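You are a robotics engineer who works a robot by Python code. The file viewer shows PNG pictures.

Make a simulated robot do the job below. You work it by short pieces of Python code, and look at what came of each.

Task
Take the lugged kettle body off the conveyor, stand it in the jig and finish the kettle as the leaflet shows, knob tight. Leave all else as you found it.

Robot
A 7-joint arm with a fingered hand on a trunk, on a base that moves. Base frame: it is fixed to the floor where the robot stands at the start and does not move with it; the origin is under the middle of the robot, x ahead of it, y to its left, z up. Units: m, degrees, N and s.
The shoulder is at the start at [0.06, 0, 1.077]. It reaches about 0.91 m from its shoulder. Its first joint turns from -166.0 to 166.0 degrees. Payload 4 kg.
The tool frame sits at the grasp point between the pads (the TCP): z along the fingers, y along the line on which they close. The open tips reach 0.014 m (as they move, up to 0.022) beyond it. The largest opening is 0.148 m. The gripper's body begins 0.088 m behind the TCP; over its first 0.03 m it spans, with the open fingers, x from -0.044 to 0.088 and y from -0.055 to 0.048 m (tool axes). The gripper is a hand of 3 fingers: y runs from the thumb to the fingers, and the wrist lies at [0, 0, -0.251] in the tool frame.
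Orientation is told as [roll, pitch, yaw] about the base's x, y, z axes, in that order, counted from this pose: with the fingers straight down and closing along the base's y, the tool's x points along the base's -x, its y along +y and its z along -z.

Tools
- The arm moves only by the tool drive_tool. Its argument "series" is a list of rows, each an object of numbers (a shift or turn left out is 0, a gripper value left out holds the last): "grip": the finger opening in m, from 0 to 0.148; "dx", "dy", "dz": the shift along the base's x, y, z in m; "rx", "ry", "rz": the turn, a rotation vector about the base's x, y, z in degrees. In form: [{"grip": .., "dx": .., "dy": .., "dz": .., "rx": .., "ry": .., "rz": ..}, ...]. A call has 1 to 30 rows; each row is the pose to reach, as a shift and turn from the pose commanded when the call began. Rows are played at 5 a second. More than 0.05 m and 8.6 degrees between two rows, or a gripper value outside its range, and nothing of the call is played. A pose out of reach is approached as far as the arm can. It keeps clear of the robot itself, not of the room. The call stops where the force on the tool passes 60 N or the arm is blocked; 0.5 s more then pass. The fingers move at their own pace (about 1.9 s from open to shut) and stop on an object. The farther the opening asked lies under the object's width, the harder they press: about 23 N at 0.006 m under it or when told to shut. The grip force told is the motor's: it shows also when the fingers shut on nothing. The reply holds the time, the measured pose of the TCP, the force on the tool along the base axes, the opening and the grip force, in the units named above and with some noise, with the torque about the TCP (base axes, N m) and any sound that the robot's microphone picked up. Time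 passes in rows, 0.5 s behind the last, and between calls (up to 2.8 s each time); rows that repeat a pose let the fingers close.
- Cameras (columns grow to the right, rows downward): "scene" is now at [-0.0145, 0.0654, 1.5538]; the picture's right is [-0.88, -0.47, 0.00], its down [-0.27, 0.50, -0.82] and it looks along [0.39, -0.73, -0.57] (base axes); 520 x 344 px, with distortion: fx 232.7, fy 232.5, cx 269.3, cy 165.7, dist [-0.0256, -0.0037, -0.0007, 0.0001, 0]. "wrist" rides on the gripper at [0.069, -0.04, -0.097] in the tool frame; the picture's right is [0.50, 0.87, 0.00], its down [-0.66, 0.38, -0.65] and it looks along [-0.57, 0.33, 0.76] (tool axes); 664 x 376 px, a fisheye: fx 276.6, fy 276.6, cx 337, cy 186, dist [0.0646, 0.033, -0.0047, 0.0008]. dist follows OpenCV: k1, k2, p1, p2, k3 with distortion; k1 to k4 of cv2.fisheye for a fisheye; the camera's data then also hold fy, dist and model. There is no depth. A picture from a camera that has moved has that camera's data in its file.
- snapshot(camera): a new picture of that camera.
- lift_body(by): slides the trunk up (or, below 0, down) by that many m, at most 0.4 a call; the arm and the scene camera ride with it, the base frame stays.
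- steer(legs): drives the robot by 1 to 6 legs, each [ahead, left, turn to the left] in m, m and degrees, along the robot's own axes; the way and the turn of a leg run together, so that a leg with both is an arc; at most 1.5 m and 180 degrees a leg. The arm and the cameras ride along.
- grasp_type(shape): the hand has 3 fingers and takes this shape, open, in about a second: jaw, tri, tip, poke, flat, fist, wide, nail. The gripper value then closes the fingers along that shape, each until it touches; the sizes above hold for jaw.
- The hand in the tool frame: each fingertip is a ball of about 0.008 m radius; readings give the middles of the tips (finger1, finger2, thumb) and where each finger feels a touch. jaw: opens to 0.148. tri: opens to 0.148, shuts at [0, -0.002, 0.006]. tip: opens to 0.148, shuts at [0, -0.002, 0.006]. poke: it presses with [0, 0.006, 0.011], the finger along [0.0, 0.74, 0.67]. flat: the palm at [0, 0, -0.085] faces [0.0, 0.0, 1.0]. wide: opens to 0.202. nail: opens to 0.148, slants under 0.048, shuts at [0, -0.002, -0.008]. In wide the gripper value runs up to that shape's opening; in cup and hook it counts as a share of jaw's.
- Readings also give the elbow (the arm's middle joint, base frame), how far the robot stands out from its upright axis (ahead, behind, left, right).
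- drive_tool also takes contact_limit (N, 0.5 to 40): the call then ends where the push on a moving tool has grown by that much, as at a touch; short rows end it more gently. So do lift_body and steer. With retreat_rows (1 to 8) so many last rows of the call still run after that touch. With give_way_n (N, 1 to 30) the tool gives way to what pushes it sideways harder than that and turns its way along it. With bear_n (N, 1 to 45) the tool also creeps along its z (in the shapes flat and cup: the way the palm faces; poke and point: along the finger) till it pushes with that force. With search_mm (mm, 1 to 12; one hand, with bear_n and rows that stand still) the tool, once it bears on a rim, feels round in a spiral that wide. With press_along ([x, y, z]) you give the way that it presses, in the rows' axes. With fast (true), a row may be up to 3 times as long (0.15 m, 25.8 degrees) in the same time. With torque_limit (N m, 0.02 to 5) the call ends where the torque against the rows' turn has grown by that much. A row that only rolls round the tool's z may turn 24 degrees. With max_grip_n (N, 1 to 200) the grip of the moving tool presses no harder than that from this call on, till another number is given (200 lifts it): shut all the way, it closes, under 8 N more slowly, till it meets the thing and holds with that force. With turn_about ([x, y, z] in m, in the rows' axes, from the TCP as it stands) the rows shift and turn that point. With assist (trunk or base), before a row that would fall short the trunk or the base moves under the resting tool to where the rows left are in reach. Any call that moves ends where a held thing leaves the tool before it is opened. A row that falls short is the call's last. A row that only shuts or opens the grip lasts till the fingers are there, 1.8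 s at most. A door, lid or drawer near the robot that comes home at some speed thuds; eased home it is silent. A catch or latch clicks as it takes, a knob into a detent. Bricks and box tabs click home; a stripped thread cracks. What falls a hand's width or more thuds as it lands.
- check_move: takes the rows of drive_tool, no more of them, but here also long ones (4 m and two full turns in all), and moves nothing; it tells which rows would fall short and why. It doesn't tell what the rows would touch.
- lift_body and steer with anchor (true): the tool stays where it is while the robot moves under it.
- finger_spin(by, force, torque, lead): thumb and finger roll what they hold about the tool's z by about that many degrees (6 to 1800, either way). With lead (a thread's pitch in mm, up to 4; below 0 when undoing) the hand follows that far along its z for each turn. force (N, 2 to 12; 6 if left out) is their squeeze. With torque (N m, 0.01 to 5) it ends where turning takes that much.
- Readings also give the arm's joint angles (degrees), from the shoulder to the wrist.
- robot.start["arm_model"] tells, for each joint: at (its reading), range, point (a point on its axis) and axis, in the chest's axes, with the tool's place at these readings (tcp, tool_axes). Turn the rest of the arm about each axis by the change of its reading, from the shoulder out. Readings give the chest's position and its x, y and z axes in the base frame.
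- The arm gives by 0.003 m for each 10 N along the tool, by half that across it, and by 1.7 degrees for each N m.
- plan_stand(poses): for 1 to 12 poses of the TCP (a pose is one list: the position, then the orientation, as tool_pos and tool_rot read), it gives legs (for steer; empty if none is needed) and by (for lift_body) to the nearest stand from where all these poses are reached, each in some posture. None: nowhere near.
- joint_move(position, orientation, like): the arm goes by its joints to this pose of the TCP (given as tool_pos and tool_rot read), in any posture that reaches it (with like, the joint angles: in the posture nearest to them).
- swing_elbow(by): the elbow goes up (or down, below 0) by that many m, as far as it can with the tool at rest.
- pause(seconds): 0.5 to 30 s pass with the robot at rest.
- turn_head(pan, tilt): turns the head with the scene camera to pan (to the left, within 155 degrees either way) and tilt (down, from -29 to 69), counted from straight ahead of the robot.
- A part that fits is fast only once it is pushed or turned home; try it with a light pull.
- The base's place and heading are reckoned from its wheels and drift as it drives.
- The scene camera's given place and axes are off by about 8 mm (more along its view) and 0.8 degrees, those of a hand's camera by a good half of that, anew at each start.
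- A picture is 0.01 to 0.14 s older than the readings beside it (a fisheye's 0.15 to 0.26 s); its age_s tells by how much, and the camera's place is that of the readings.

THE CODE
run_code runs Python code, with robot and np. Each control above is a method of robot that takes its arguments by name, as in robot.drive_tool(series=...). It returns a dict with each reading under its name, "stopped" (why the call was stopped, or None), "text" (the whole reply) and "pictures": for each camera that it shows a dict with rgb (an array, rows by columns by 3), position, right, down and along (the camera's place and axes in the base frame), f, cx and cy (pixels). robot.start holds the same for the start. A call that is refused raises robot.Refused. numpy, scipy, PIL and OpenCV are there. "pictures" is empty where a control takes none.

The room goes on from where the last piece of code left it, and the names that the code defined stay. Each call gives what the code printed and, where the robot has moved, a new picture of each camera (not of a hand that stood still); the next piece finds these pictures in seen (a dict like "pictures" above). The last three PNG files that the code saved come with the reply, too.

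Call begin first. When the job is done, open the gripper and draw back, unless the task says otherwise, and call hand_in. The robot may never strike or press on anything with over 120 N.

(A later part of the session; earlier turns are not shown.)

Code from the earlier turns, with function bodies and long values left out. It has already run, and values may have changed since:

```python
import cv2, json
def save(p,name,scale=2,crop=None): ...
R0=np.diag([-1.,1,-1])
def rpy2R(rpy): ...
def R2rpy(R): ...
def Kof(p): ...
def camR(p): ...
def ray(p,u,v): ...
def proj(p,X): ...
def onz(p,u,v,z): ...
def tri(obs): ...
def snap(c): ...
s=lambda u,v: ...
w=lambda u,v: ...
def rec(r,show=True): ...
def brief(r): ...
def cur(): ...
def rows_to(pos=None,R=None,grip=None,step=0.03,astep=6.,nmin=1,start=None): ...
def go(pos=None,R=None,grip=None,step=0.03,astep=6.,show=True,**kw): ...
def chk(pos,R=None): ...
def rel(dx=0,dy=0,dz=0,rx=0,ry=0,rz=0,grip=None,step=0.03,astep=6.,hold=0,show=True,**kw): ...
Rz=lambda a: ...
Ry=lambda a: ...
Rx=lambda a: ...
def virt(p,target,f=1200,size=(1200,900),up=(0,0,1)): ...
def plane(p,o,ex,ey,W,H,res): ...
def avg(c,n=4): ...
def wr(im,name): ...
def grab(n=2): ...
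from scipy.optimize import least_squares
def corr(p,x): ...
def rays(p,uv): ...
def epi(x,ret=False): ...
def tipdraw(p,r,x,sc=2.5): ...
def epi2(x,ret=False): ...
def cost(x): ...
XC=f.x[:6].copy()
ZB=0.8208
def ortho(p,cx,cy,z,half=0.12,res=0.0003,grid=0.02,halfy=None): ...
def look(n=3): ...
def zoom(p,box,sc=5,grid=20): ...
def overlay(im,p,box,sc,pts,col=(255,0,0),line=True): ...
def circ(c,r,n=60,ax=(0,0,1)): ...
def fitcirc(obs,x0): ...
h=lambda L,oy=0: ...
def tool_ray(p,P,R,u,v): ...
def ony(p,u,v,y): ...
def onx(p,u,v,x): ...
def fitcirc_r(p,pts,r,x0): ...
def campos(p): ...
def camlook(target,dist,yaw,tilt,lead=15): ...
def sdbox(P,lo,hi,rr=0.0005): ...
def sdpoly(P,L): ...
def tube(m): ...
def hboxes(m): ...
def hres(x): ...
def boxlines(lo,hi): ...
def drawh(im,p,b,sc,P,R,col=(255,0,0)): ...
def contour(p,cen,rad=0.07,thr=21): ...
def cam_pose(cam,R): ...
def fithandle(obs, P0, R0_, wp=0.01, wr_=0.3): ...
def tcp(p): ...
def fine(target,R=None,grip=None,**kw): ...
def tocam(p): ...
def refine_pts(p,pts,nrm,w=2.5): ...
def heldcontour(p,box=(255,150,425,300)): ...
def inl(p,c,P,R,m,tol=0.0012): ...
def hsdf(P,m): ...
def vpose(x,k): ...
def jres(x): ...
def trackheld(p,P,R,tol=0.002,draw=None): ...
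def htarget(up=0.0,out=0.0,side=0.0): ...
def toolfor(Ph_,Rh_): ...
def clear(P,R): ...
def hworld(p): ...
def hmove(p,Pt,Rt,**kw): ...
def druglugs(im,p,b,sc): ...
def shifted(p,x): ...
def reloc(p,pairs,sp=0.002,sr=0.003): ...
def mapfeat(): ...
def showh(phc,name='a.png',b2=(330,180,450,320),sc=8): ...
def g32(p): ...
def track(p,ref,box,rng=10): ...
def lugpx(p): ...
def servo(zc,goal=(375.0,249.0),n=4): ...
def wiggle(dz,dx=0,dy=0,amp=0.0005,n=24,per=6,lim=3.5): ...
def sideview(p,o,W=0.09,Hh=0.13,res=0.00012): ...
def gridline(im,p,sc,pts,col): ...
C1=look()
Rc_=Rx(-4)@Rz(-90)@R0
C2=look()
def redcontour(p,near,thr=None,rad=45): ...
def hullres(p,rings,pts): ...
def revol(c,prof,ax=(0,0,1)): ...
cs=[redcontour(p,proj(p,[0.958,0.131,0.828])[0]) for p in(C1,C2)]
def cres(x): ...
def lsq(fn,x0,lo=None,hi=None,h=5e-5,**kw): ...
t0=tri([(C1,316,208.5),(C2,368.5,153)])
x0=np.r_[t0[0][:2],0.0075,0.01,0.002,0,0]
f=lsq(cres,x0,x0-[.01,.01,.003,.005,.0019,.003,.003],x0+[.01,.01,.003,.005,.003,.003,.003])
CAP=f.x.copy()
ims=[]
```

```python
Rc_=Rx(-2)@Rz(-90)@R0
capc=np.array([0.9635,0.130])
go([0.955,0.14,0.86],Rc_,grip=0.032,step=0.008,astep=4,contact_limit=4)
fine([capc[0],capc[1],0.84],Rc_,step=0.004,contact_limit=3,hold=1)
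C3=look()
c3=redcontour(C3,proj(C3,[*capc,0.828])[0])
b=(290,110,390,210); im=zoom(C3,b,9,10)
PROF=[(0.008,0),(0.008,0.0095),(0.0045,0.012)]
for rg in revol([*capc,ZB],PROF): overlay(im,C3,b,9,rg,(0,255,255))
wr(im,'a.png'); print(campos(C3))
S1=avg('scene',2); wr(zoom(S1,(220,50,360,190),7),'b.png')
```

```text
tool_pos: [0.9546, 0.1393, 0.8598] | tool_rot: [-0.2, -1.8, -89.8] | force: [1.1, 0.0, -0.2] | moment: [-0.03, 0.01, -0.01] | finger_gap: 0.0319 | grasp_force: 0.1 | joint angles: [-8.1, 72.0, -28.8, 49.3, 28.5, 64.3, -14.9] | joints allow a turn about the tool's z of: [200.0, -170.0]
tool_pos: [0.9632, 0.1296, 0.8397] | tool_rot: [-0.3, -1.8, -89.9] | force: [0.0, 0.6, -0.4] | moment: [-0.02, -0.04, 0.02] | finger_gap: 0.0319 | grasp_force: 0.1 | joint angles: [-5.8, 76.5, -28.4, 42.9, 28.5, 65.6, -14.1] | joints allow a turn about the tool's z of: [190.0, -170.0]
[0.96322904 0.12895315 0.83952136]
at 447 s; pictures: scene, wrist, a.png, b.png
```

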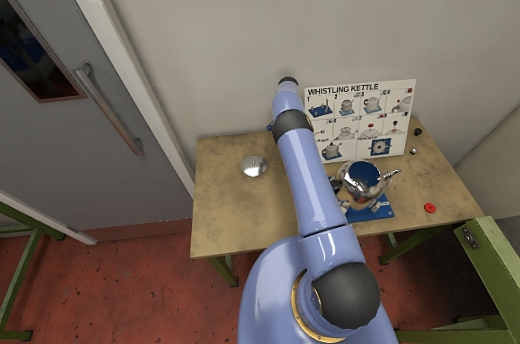

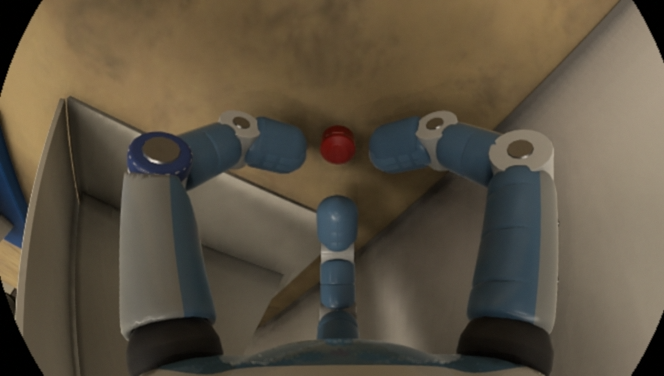

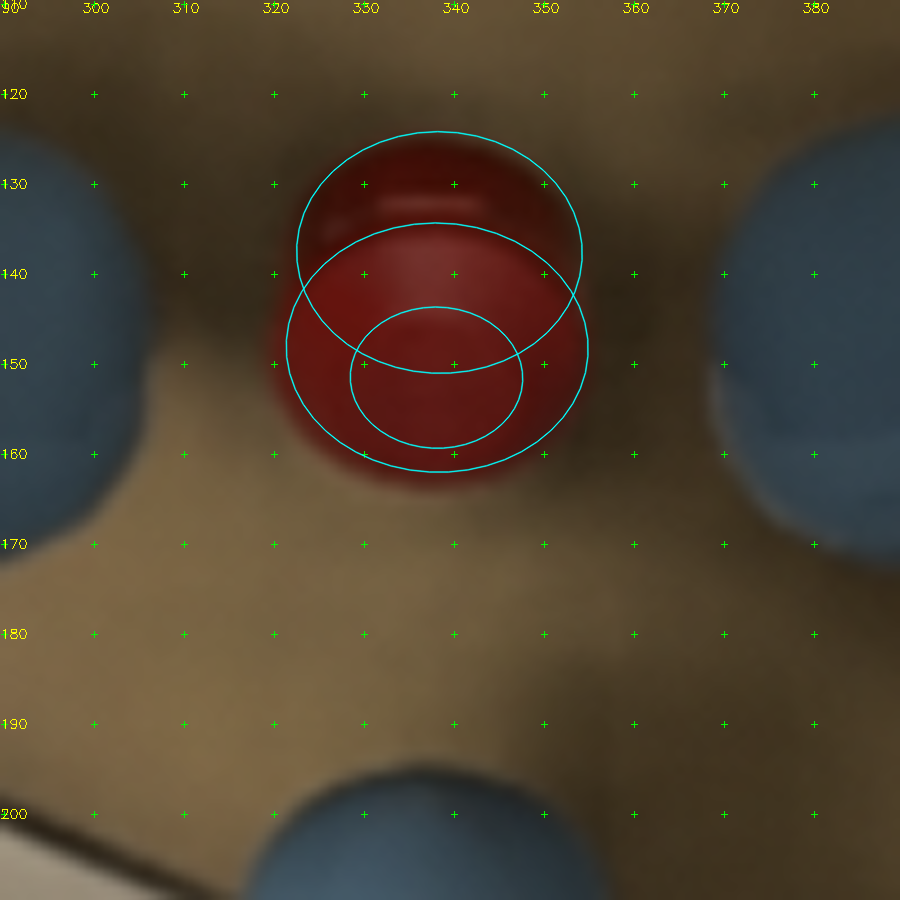

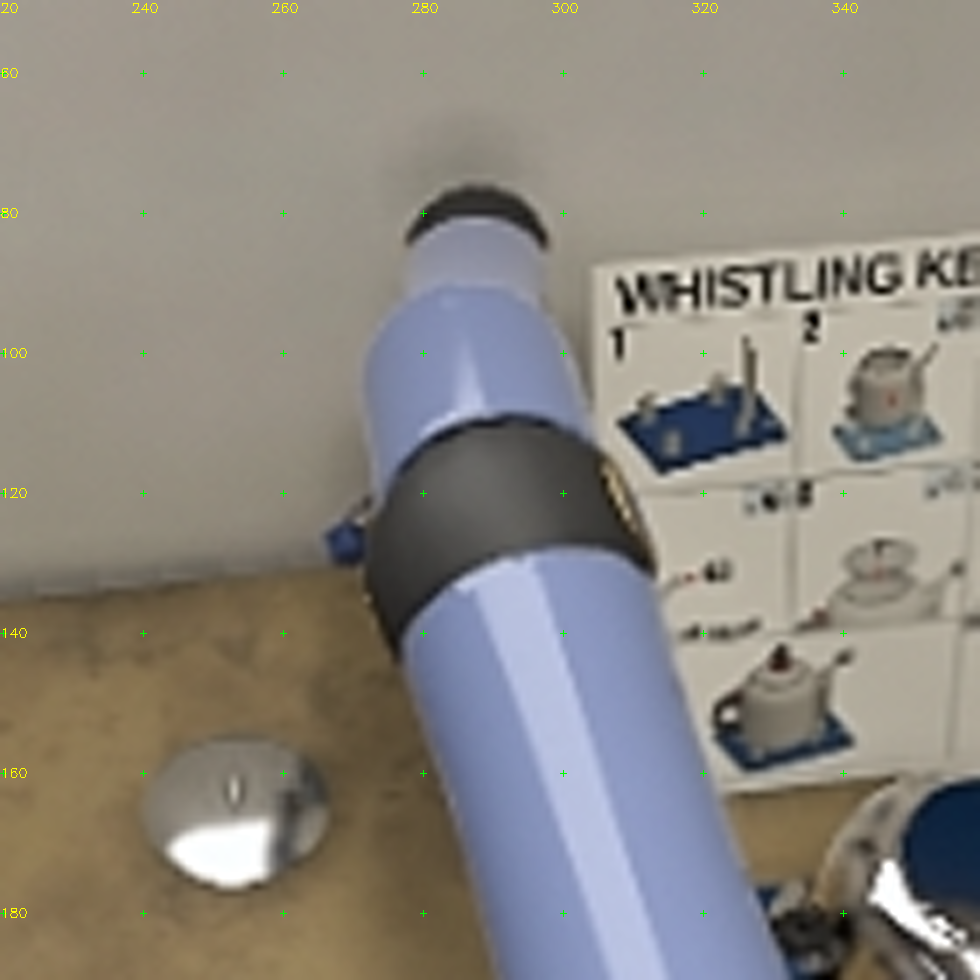

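```python
r=rel(dz=-0.012,rx=0.8,step=0.003,contact_limit=3,show=False)
r=rel(dz=-0.014,step=0.001,contact_limit=2.5)
r=rel(hold=3,bear_n=3,max_grip_n=5,show=False)
r=rel(grip=0.0,hold=8,max_grip_n=5,bear_n=3); print(r['fingertips'])
C4=look(2)
r=rel(dz=0.016,step=0.004,hold=2); print(r['fingertips'])
C5=look(2)
b=(290,120,390,230); wr(np.hstack([zoom(p,b,8,10) for p in(C4,C5)]),'a.png')
```

```text
tool_pos: [0.9654, 0.1305, 0.8188] | tool_rot: [-0.2, -1.3, -90.0] | force: [-1.0, -0.5, 0.6] | moment: [0.04, -0.04, 0.03] | finger_gap: 0.0316 | grasp_force: 0.1 | touch: [[0.0184, 0.0089, -0.0008], -, -] | joint angles: [-4.9, 79.1, -27.6, 40.6, 28.7, 64.9, -13.9] | joints allow a turn about the tool's z of: [190.0, -170.0] | stopped in row 11: the force on the tool changed by as much as was asked; the commanded pose now lies on the row's line, as far along as the tool got
tool_pos: [0.9644, 0.1293, 0.8184] | tool_rot: [-0.2, -1.2, -90.0] | force: [-0.6, -0.3, 3.8] | mean force: [0.14, 0.09, 2.51] | moment: [0.02, 0.03, 0.0] | finger_gap: 0.0156 | grasp_force: 5.1 | touch: [[0.0107, 0.0053, -0.0065], [-0.006, 0.0038, -0.0089], [-0.0004, -0.0112, -0.0066]] | joint angles: [-4.8, 79.3, -27.6, 40.3, 28.7, 64.9, -13.8] | joints allow a turn about the tool's z of: [190.0, -170.0]
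[[0.0135, 0.0069, -0.0088], [-0.012, 0.0074, -0.0093], [0.0003, -0.0149, -0.009]]
tool_pos: [0.9645, 0.1299, 0.833] | tool_rot: [-0.2, -1.2, -90.0] | force: [0.6, -0.6, 0.2] | mean force: [-0.14, -0.09, 0.21] | moment: [0.01, 0.0, 0.0] | finger_gap: 0.0151 | grasp_force: 4.9 | touch: [[0.0077, 0.0028, -0.0088], [-0.0059, 0.0046, -0.0089], [0.0002, -0.009, -0.0095]] | joint angles: [-5.0, 77.5, -27.6, 41.3, 28.3, 65.7, -13.9] | joints allow a turn about the tool's z of: [190.0, -170.0]
[[0.0125, 0.006, -0.0091], [-0.0121, 0.0059, -0.0091], [-0.0003, -0.0162, -0.0086]]
at 456 s; pictures: scene, wrist, a.png
```

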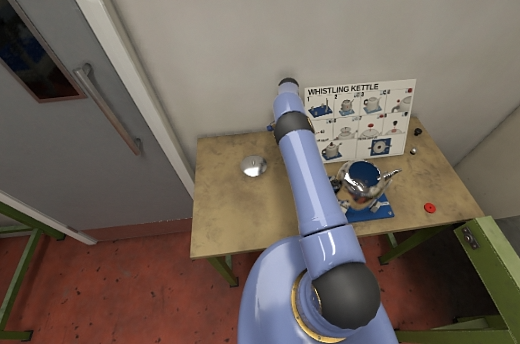

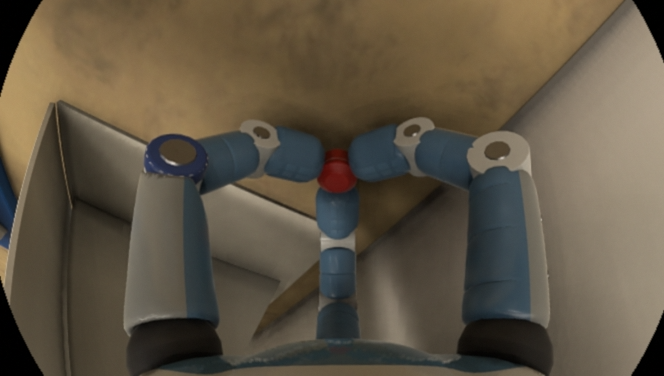

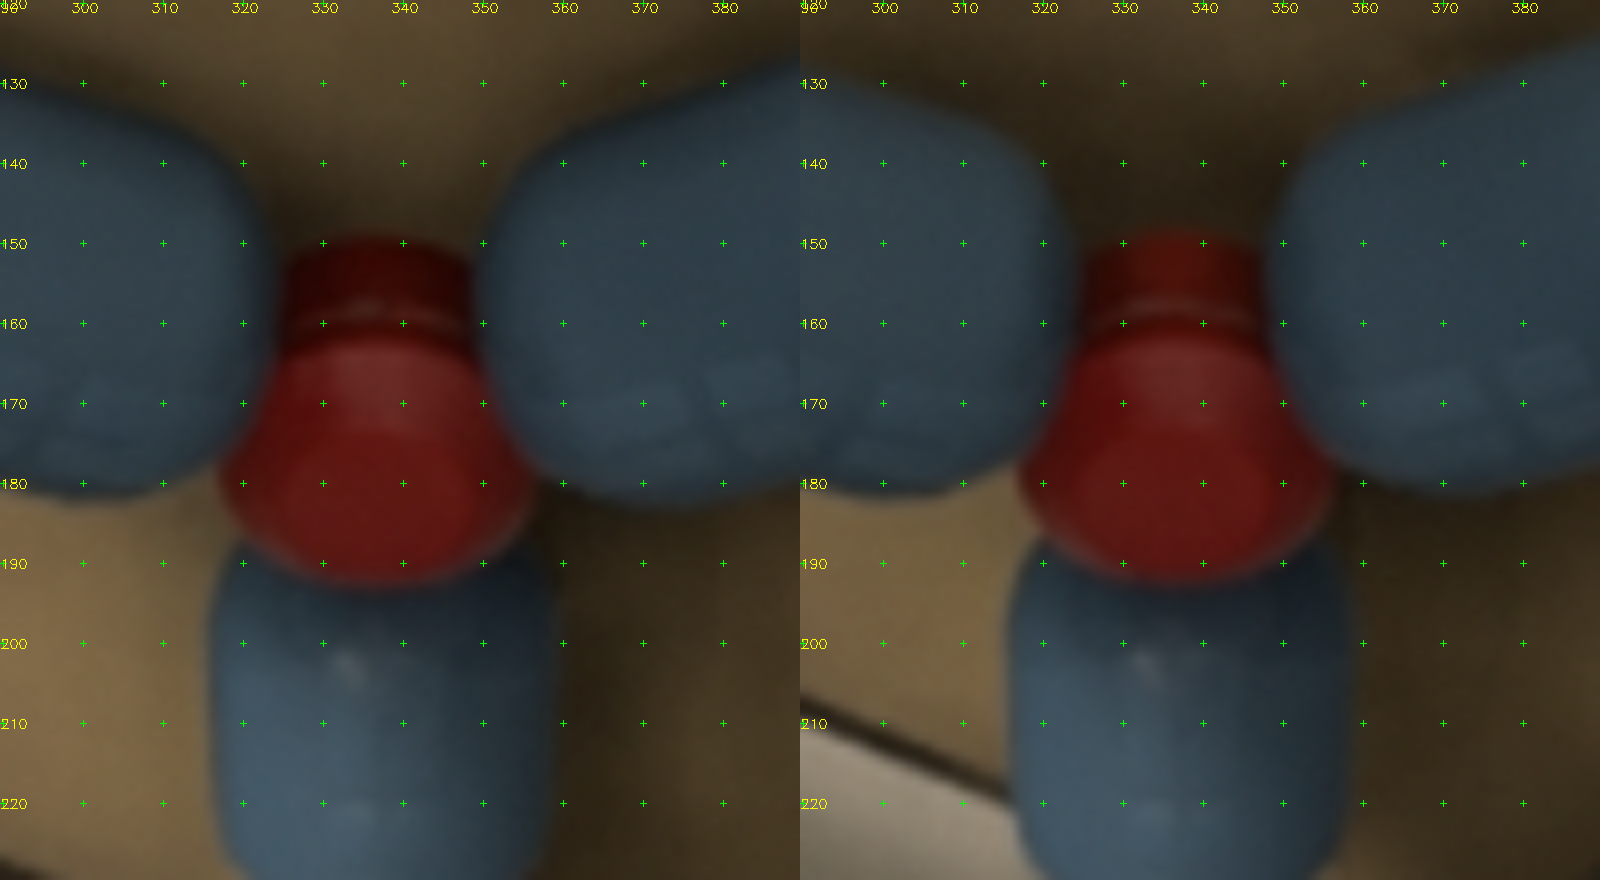

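```python
go([0.94,0.17,0.87],Rx(-3)@Rz(-90)@R0,step=0.01,show=False)
go([0.80,0.19,0.93],Rz(-90)@R0,step=0.02,show=False)
go([0.70,0.12,1.02],Rz(-120)@R0,step=0.02,show=False)
go([0.652,0.075,1.01],Rz(-120)@R0,step=0.02)
G1=look()
go([0.65,0.047,1.02],Rz(-30)@R0,step=0.02)
G2=look()
ims=[]
for p in(G1,G2):
    u,v=proj(p,[0.652,0.045,0.958])[0].astype(int); ims.append(zoom(p,(u-45,v-45,u+45,v+45),10,10)); ims[-1]=(255*(ims[-1]/255.)**0.6).astype(np.uint8)
wr(np.hstack(ims),'a.png')
```

```text
tool_pos: [0.6512, 0.0744, 1.0106] | tool_rot: [0.0, 0.1, -120.3] | force: [0.0, 0.6, 0.2] | moment: [0.01, -0.01, 0.01] | finger_gap: 0.0143 | grasp_force: 4.7 | touch: [[0.0082, 0.0031, -0.0094], [-0.0057, 0.004, -0.008], [-0.0001, -0.0082, -0.0096]] | joint angles: [-27.4, 14.7, -50.6, 126.9, 16.3, 44.8, -3.8] | joints allow a turn about the tool's z of: [220.0, -180.0]
tool_pos: [0.6499, 0.0469, 1.0203] | tool_rot: [0.1, 0.0, -29.8] | force: [0.5, 1.0, -0.1] | moment: [-0.01, 0.07, 0.01] | finger_gap: 0.0146 | grasp_force: 5.2 | touch: [[0.0077, 0.003, -0.0095], [-0.0066, 0.0042, -0.0095], [0.0006, -0.0091, -0.0084]] | joint angles: [-7.5, 11.6, -33.2, 124.6, 9.0, 46.0, -91.6] | joints allow a turn about the tool's z of: [310.0, -80.0]
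at 468 s; pictures: scene, wrist, a.png
```

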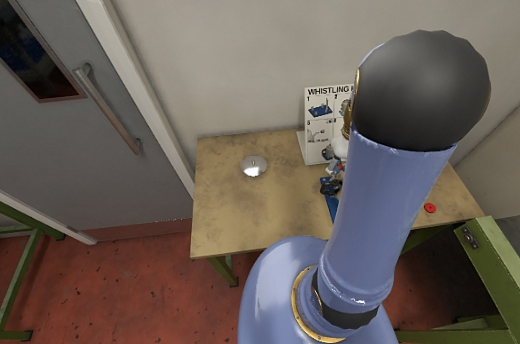

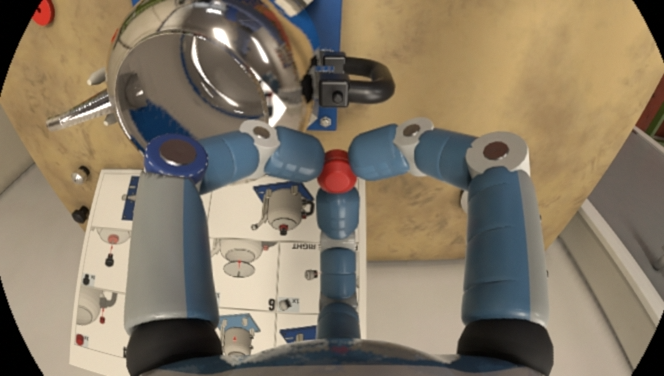

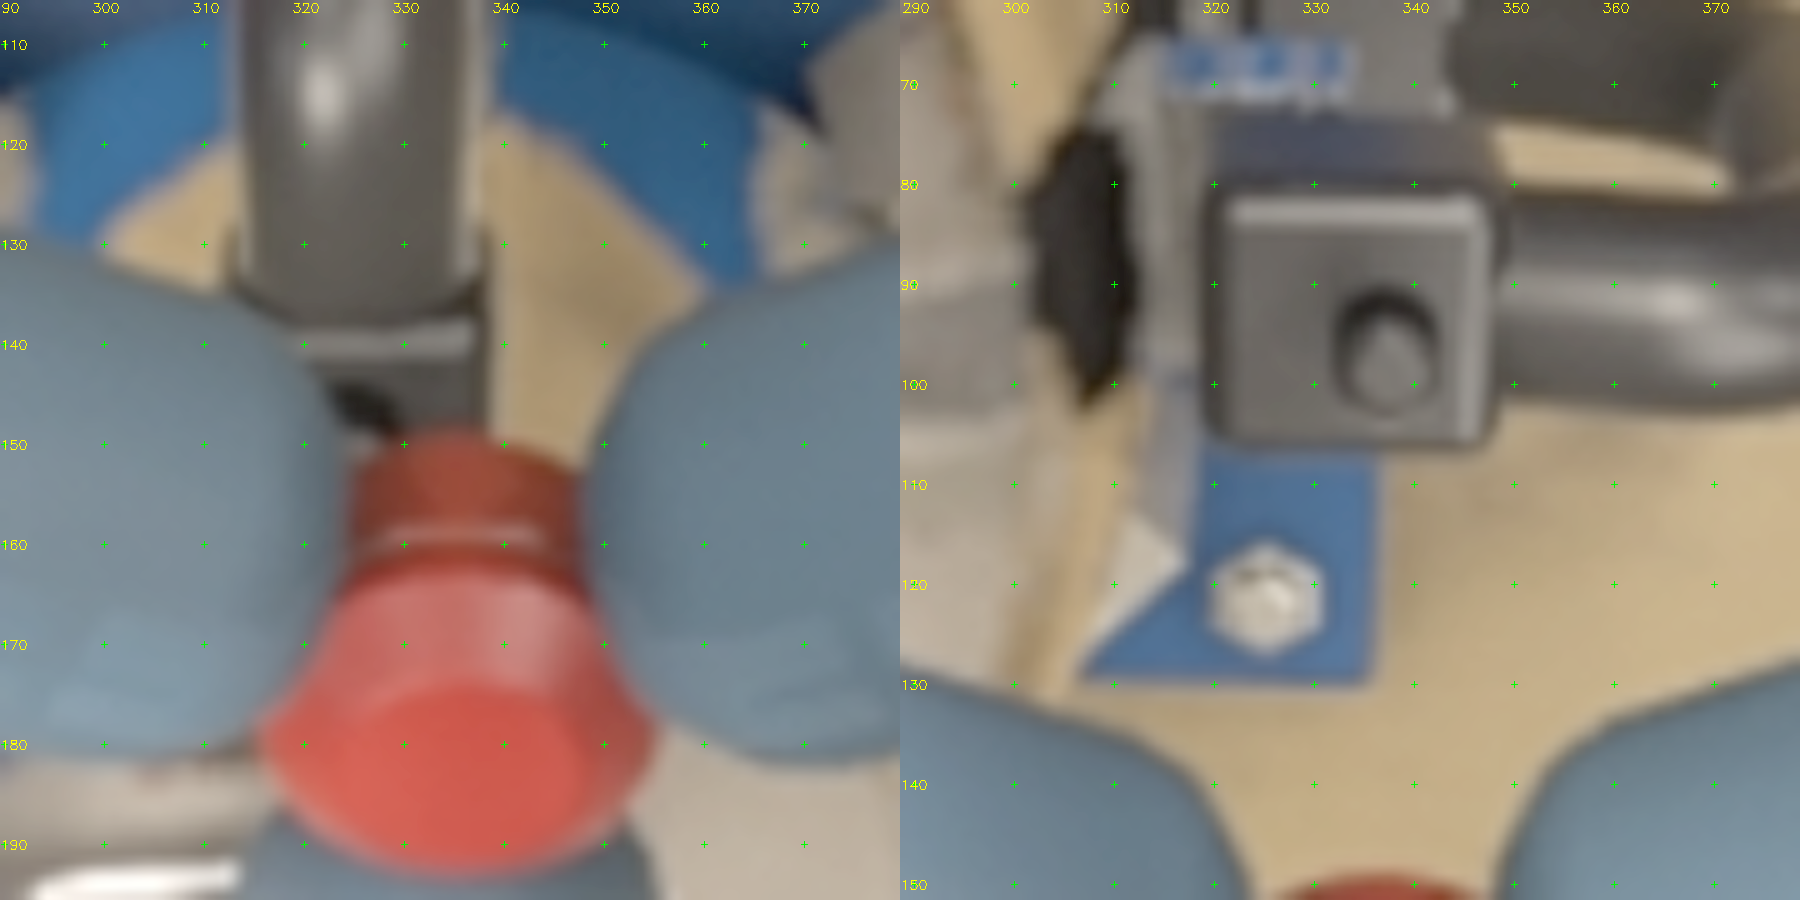

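```python
print(onz(G2,337.5,98.5,0.9612))
go([0.65,0.045,1.015],Rz(-140)@R0,step=0.02,show=False)
G3=look()
pg_=onz(G2,337.5,98.5,0.9612)
go([pg_[0],pg_[1],1.0],Rz(-60)@R0,step=0.02)
G4=look()
ims=[]
for p in(G3,G4):
    u,v=proj(p,pg_)[0].astype(int); print(proj(p,pg_)); ims.append(zoom(p,(u-35,v-35,u+35,v+35),12,10)); ims[-1]=(255*(ims[-1]/255.)**0.6).astype(np.uint8)
wr(np.hstack(ims),'a.png')
```

```text
[0.64464942 0.046965   0.9612    ]
tool_pos: [0.6459, 0.0471, 1.0011] | tool_rot: [-0.1, -0.3, -60.1] | force: [-0.2, 0.5, -0.7] | moment: [0.02, 0.0, -0.01] | finger_gap: 0.0152 | grasp_force: 4.9 | touch: [[0.0084, 0.0037, -0.0088], [-0.0071, 0.0041, -0.0089], [-0.0002, -0.0093, -0.0092]] | joint angles: [-12.5, 14.6, -38.9, 126.8, 13.1, 42.4, -65.1] | joints allow a turn about the tool's z of: [290.0, -120.0]
[[324.39539586 113.10480044]]
[[336.89356829 120.39914558]]
at 476 s; pictures: scene, wrist, a.png
```

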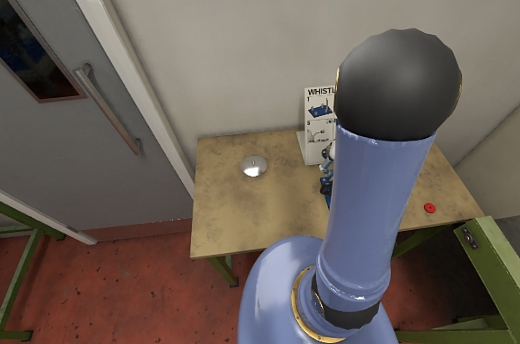

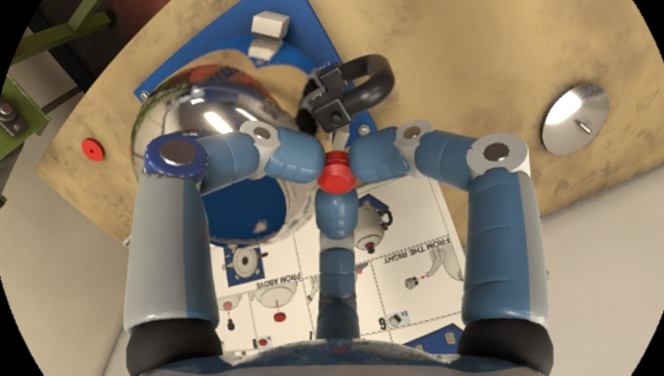

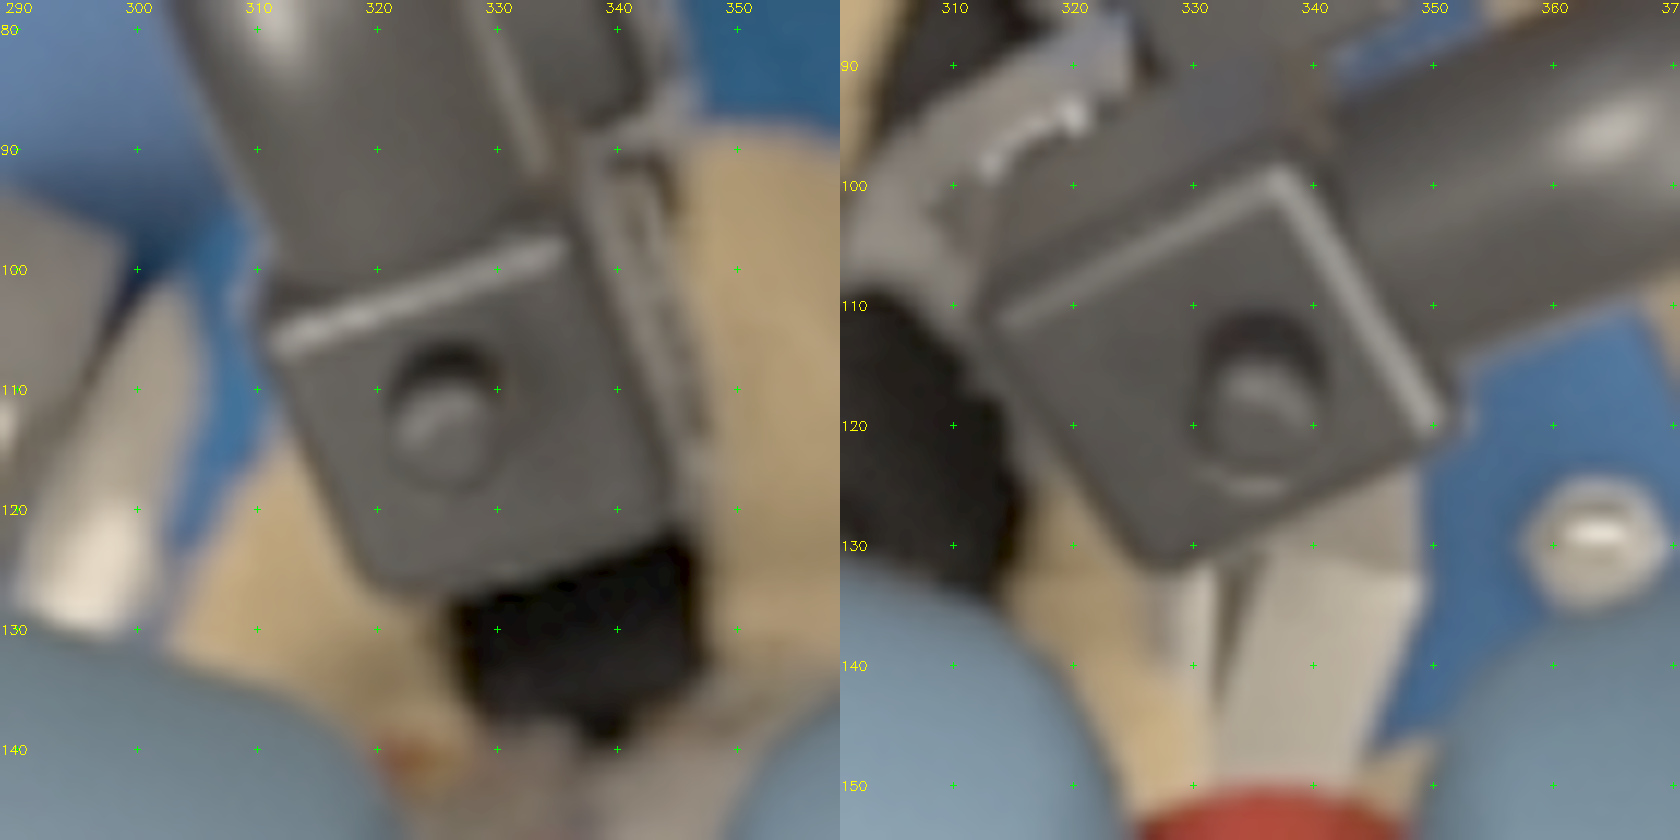

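```python
PEG,e=tri([(G2,337.5,98.5),(G3,325.7,114.2),(G4,335.6,119.7)]); print(PEG,e)
b=(305,140,370,205); pt=tocam(G4); im=zoom(pt,b,14,10)
for rg in revol([0,0,-0.0012],[(0.0082,0),(0.0082,0.0097),(0.0046,0.012)],(0,0,-1)): overlay(im,pt,b,14,rg,(0,255,255))
wr(im,'a.png')
for z in(-0.0125,-0.0135,-0.0145):
    o,d=ray(pt,337,183); print(z,(o+d*(z-o[2])/d[2]).round(4))
print(campos(G4),G4['tool'][0])
```

```text
[0.6447 0.0464 0.9608] [0.0006, 0.0007, 0.0005]
-0.0125 [-0.0017  0.0014 -0.0125]
-0.0135 [-0.001   0.001  -0.0135]
-0.0145 [-0.0003  0.0006 -0.0145]
[0.64511559 0.04637686 1.00020416] [0.6458 0.0471 1.0011]
at 476 s; pictures: a.png
```

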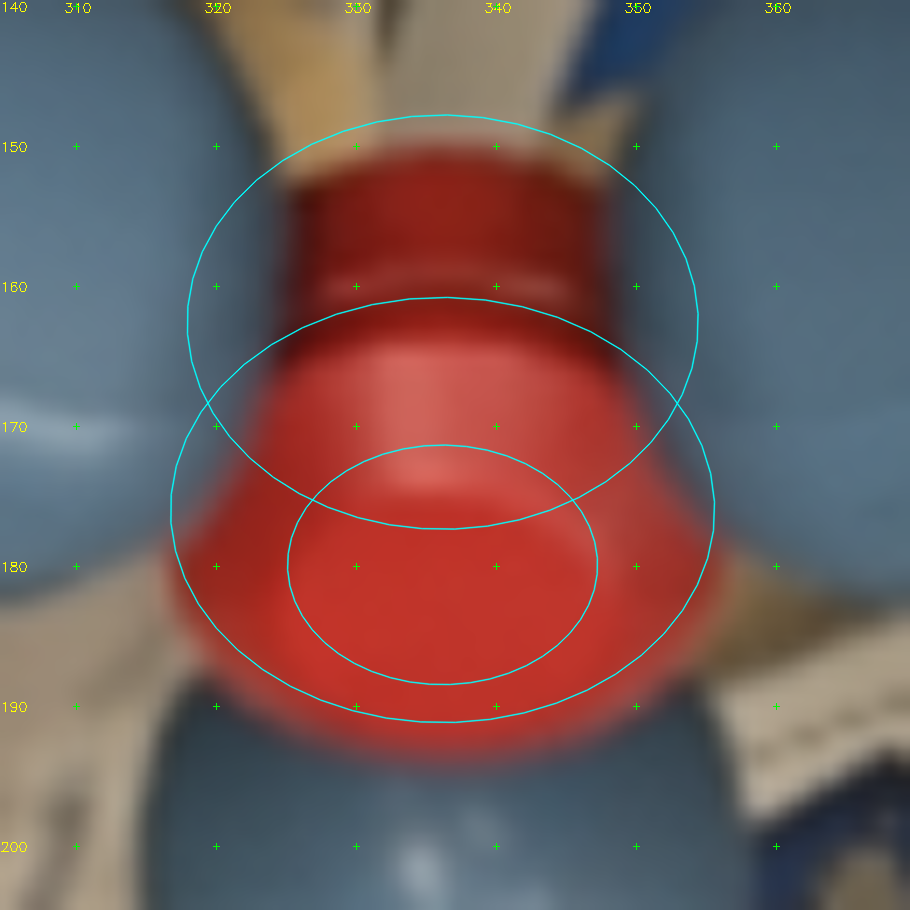

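```python
Rp=Rz(-60)@R0
capoff=Rp@np.array([-0.0003,0.0005,0])
fine([PEG[0]-capoff[0],PEG[1]-capoff[1],0.974],Rp,step=0.005,hold=1)
G5=look()
b=(305,110,370,185); im=zoom(G5,b,14,10); im=(255*(im/255.)**0.6).astype(np.uint8)
for rg in revol(PEG,[(0.0032,0),(0.0032,-0.007)]): overlay(im,G5,b,14,rg,(0,255,255))
wr(im,'a.png'); print(campos(G5),proj(G5,PEG))
```

```text
tool_pos: [0.6449, 0.0477, 0.974] | tool_rot: [-0.2, -0.2, -59.5] | force: [-0.3, -0.6, 0.0] | moment: [-0.01, -0.02, 0.05] | finger_gap: 0.0152 | grasp_force: 4.9 | touch: [[0.0084, 0.0039, -0.009], [-0.0078, 0.0046, -0.0087], [-0.0004, -0.0096, -0.0084]] | joint angles: [-9.7, 18.3, -36.3, 128.4, 17.1, 38.0, -69.2] | joints allow a turn about the tool's z of: [290.0, -120.0]
[0.64430032 0.04641575 0.97439495] [[336.71561844 146.06190151]]
at 478 s; pictures: scene, wrist, a.png
```

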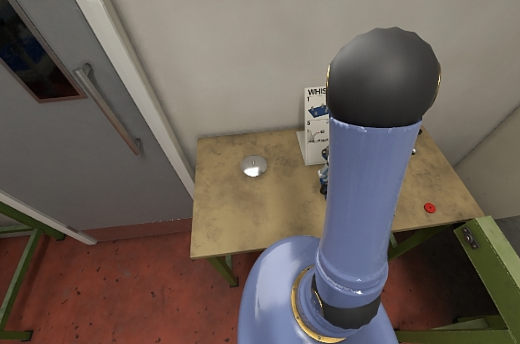

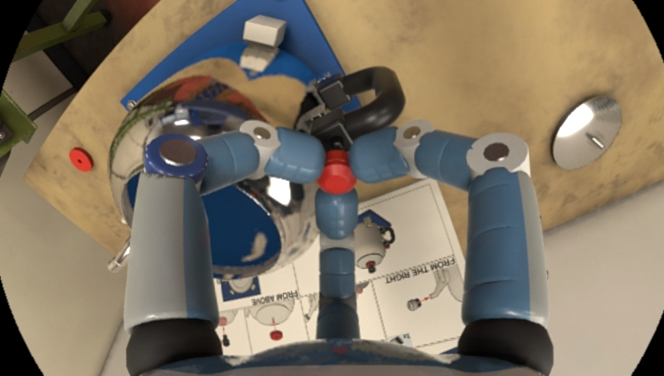

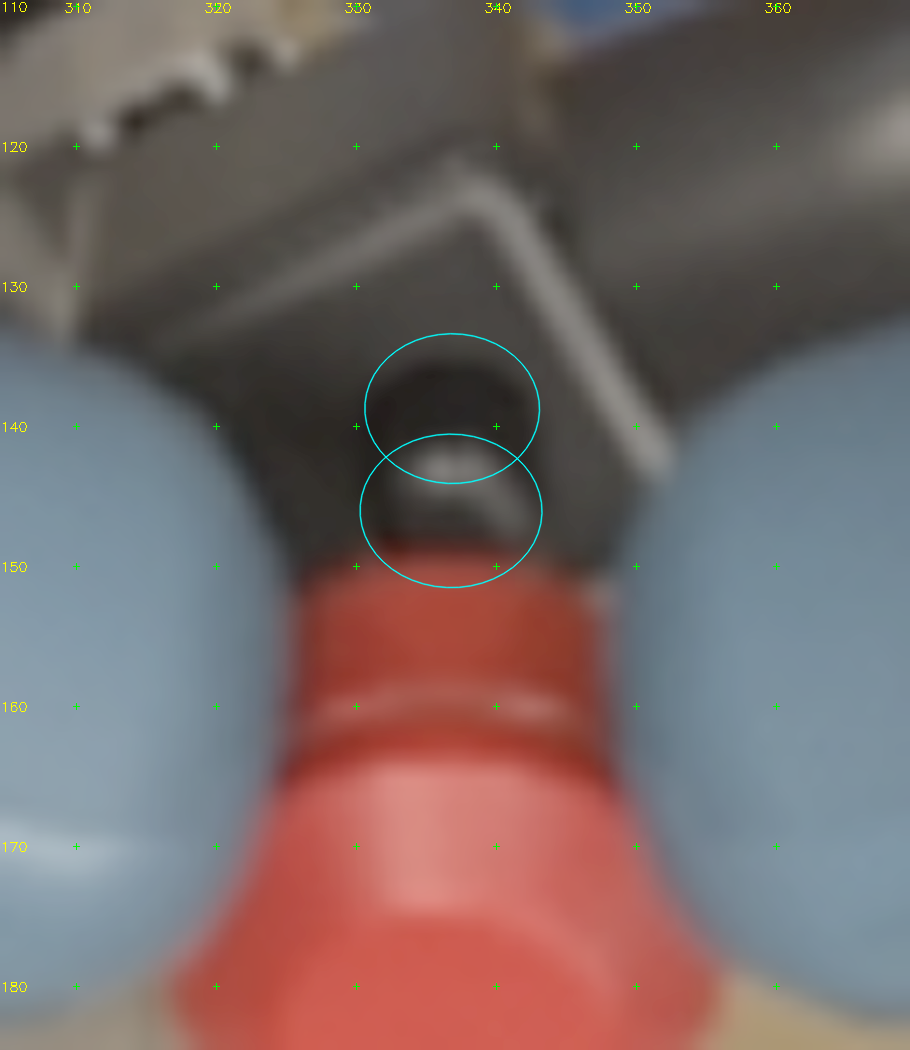

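```python
rel(dx=0.0004,dy=-0.0002,dz=-0.012,step=0.003,hold=1,show=False)
r=rel(dz=-0.013,step=0.0005,contact_limit=2.5)
rec(robot.pause(seconds=0.8))
G6=look(); print(campos(G6))
im=zoom(G6,(290,110,390,210),9,10); wr((255*(im/255.)**0.6).astype(np.uint8),'a.png')
```

```text
tool_pos: [0.6453, 0.0474, 0.9526] | tool_rot: [-0.2, -0.2, -59.7] | force: [0.5, -0.1, 0.9] | moment: [0.0, -0.01, 0.01] | finger_gap: 0.0152 | grasp_force: 4.6 | touch: [[0.0087, 0.0035, -0.0079], [-0.006, 0.0039, -0.0072], [-0.0001, -0.0091, -0.0085]] | joint angles: [-7.2, 21.2, -33.9, 129.2, 20.2, 34.6, -72.0] | joints allow a turn about the tool's z of: [290.0, -180.0] | stopped in row 20: the force on the tool changed by as much as was asked; the commanded pose now lies on the row's line, as far along as the tool got
tool_pos: [0.6454, 0.0475, 0.9526] | tool_rot: [-0.2, -0.2, -59.7] | force: [0.2, -0.4, 0.2] | mean force: [0.42, 0.35, 1.3] | moment: [0.02, 0.02, -0.02] | finger_gap: 0.0153 | grasp_force: 4.5 | touch: [[0.0077, 0.0042, -0.0078], [-0.0061, 0.0049, -0.0081], [0.0009, -0.0087, -0.009]] | joint angles: [-7.2, 21.2, -33.9, 129.2, 20.2, 34.6, -72.0]
[0.64449814 0.04734484 0.95226291]
at 486 s; pictures: scene, wrist, a.png
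```

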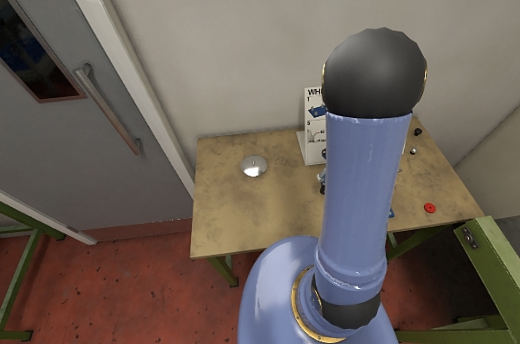

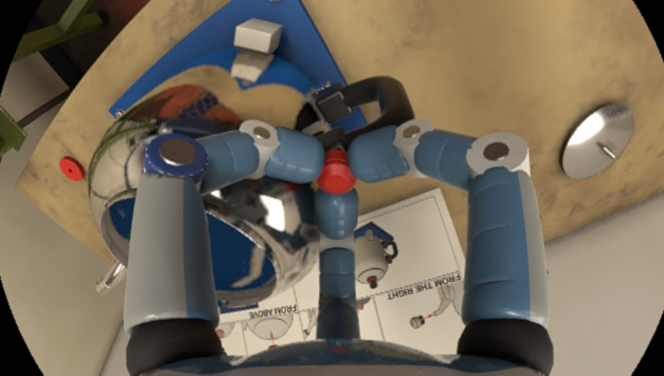

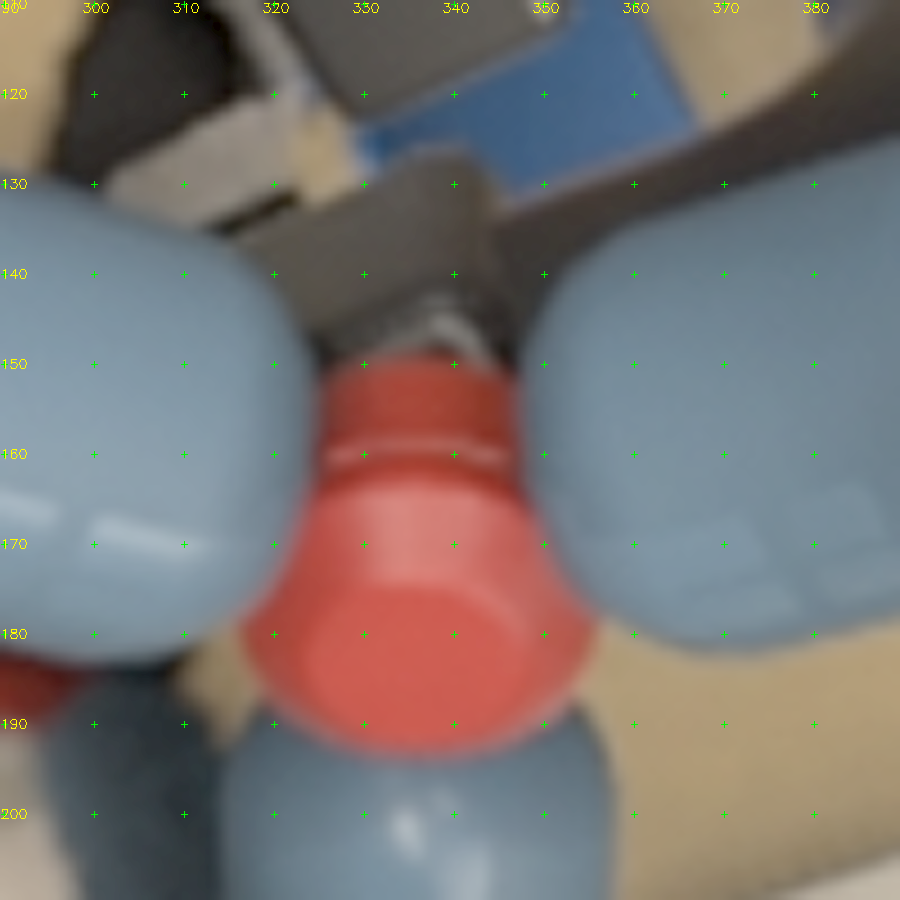

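```python
rel(grip=0.025,hold=5,max_grip_n=200)
rel(dz=0.03,step=0.005,show=False)
rel(grip=0.08,dz=0.02,hold=4,show=False)
go([0.615,0.075,0.975],Ry(-40)@Rz(-30)@R0,step=0.01,astep=4)
G7=look(); print(G7['position'])
im=sideview(G7,[0.6447,0.085,0.985],W=0.08,Hh=0.07,res=0.00008); wr((255*(im/255.)**0.6).astype(np.uint8),'a.png')
```

```text
tool_pos: [0.6453, 0.0477, 0.953] | tool_rot: [-0.2, -0.1, -59.7] | force: [0.3, 0.3, 2.2] | mean force: [0.16, 0.05, 1.37] | moment: [0.06, 0.0, 0.0] | finger_gap: 0.0249 | grasp_force: 0.0 | touch: [[0.0173, 0.0112, -0.0009], -, -] | joint angles: [-7.2, 21.2, -33.9, 129.2, 20.2, 34.7, -72.0] | joints allow a turn about the tool's z of: [290.0, -180.0]
tool_pos: [0.6331, 0.0593, 0.9897] | tool_rot: [12.5, -15.5, -47.4] | force: [-0.2, -0.8, 0.4] | moment: [0.01, 0.0, 0.01] | finger_gap: 0.0796 | grasp_force: 0.1 | joint angles: [-5.3, 2.1, -32.3, 146.7, 31.3, 14.7, -100.4] | out of reach, approached as far as the arm can: row 8 (row 8: joint 4 at its end (1 is at the shoulder); short by 0.007 m and 6.0 degrees) | joints allow a turn about the tool's z of: [310.0, -70.0]
[0.53185832 0.08366044 1.06120942]
at 493 s; pictures: scene, wrist, a.png
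```

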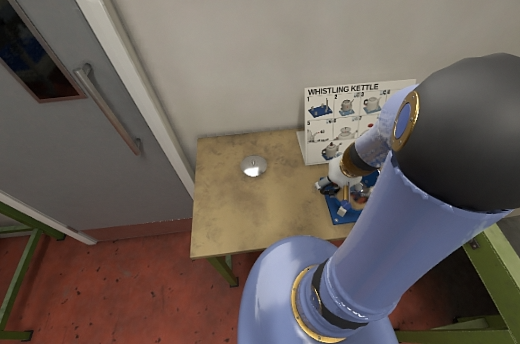

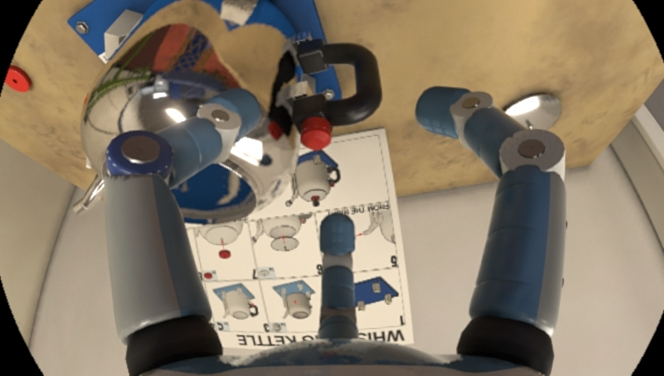

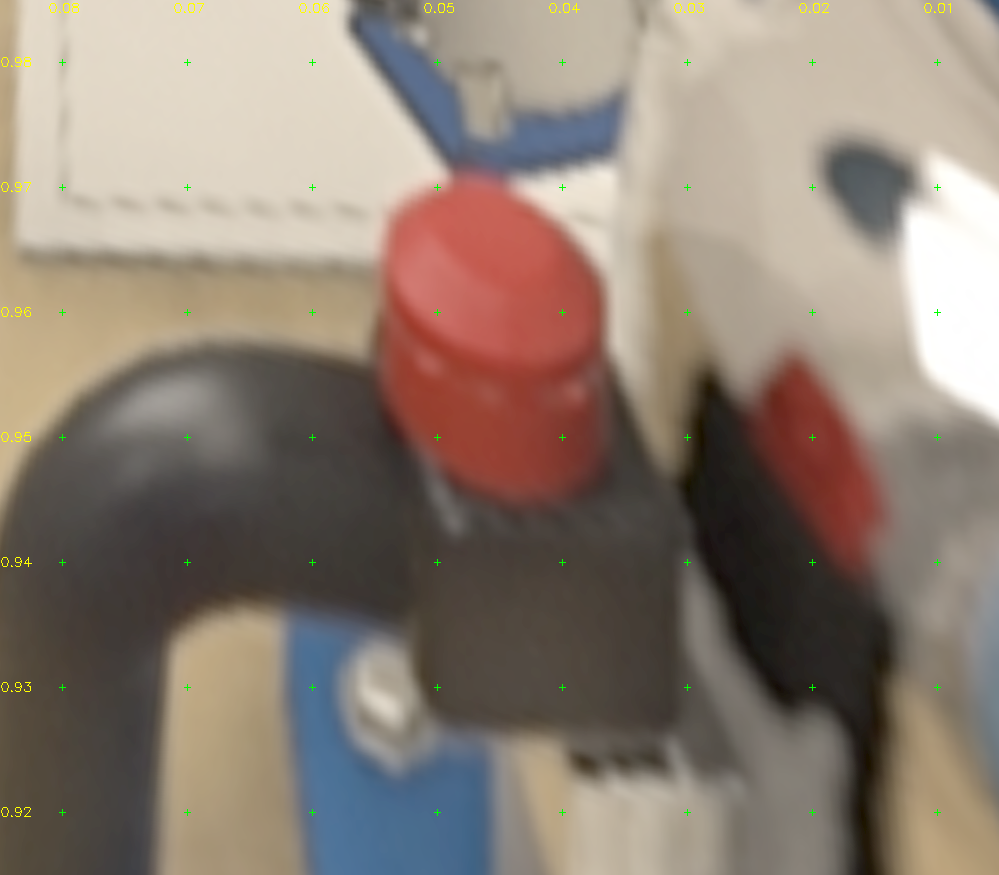

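```python
go([0.645,0.055,1.02],Rp,step=0.01,astep=4,show=False)
rec(robot.grasp_type(shape='jaw'),False)
rel(grip=0.0,hold=10,max_grip_n=10,show=False)
fine([PEG[0],PEG[1],0.99],Rp,step=0.006,hold=1)
r=rel(dz=-0.02,step=0.001,contact_limit=1.8)
def presslog(n,dz=-0.001,fmax=12):
    for i in range(n):
        r=rel(dz=dz,hold=3,show=False); p=corr(snap('wrist'),XC)
        ex=[l for l in r['text'].split('\n') if 'sound' in l or 'click' in l or 'hear' in l]
        print(i,r['tool_pos'],campos(p).round(4),r['mean force'],ex)
        if np.linalg.norm(r['mean force'])>fmax: break
    return p
G8=look(2)
p=presslog(7,fmax=9)
wr(np.hstack([zoom(q,(280,90,400,210),7,10) for q in(G8,p)]),'a.png')
```

```text
tool_pos: [0.6456, 0.0462, 0.9895] | tool_rot: [0.0, 0.1, -60.2] | force: [-0.3, 0.4, 0.8] | moment: [-0.01, 0.03, 0.0] | finger_gap: 0.0001 | grasp_force: 10.2 | joint angles: [-7.4, 15.4, -34.0, 127.1, 13.2, 40.8, -65.5] | joints allow a turn about the tool's z of: [290.0, -120.0]
tool_pos: [0.6449, 0.047, 0.9833] | tool_rot: [0.0, 0.1, -60.2] | force: [-0.3, 0.5, 1.0] | moment: [0.02, 0.01, 0.01] | finger_gap: 0.0001 | grasp_force: 9.9 | joint angles: [-6.8, 16.5, -33.3, 127.5, 14.3, 39.5, -66.3] | joints allow a turn about the tool's z of: [290.0, -120.0] | stopped in row 10: the force on the tool changed by as much as was asked; the commanded pose now lies on the row's line, as far along as the tool got
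0 [0.6449, 0.047, 0.9834] [0.645  0.0457 0.9829] [0.03, -0.52, 0.75] []
1 [0.6449, 0.0468, 0.983] [0.645  0.0455 0.9826] [0.55, 2.19, 5.34] []
2 [0.6449, 0.0468, 0.983] [0.6448 0.0462 0.9807] [-0.15, 1.8, 4.85] []
3 [0.6444, 0.0469, 0.9828] [0.6452 0.0458 0.9818] [1.35, 2.29, 8.99] ['heard: snap']
at 511 s; pictures: scene, wrist, a.png
```

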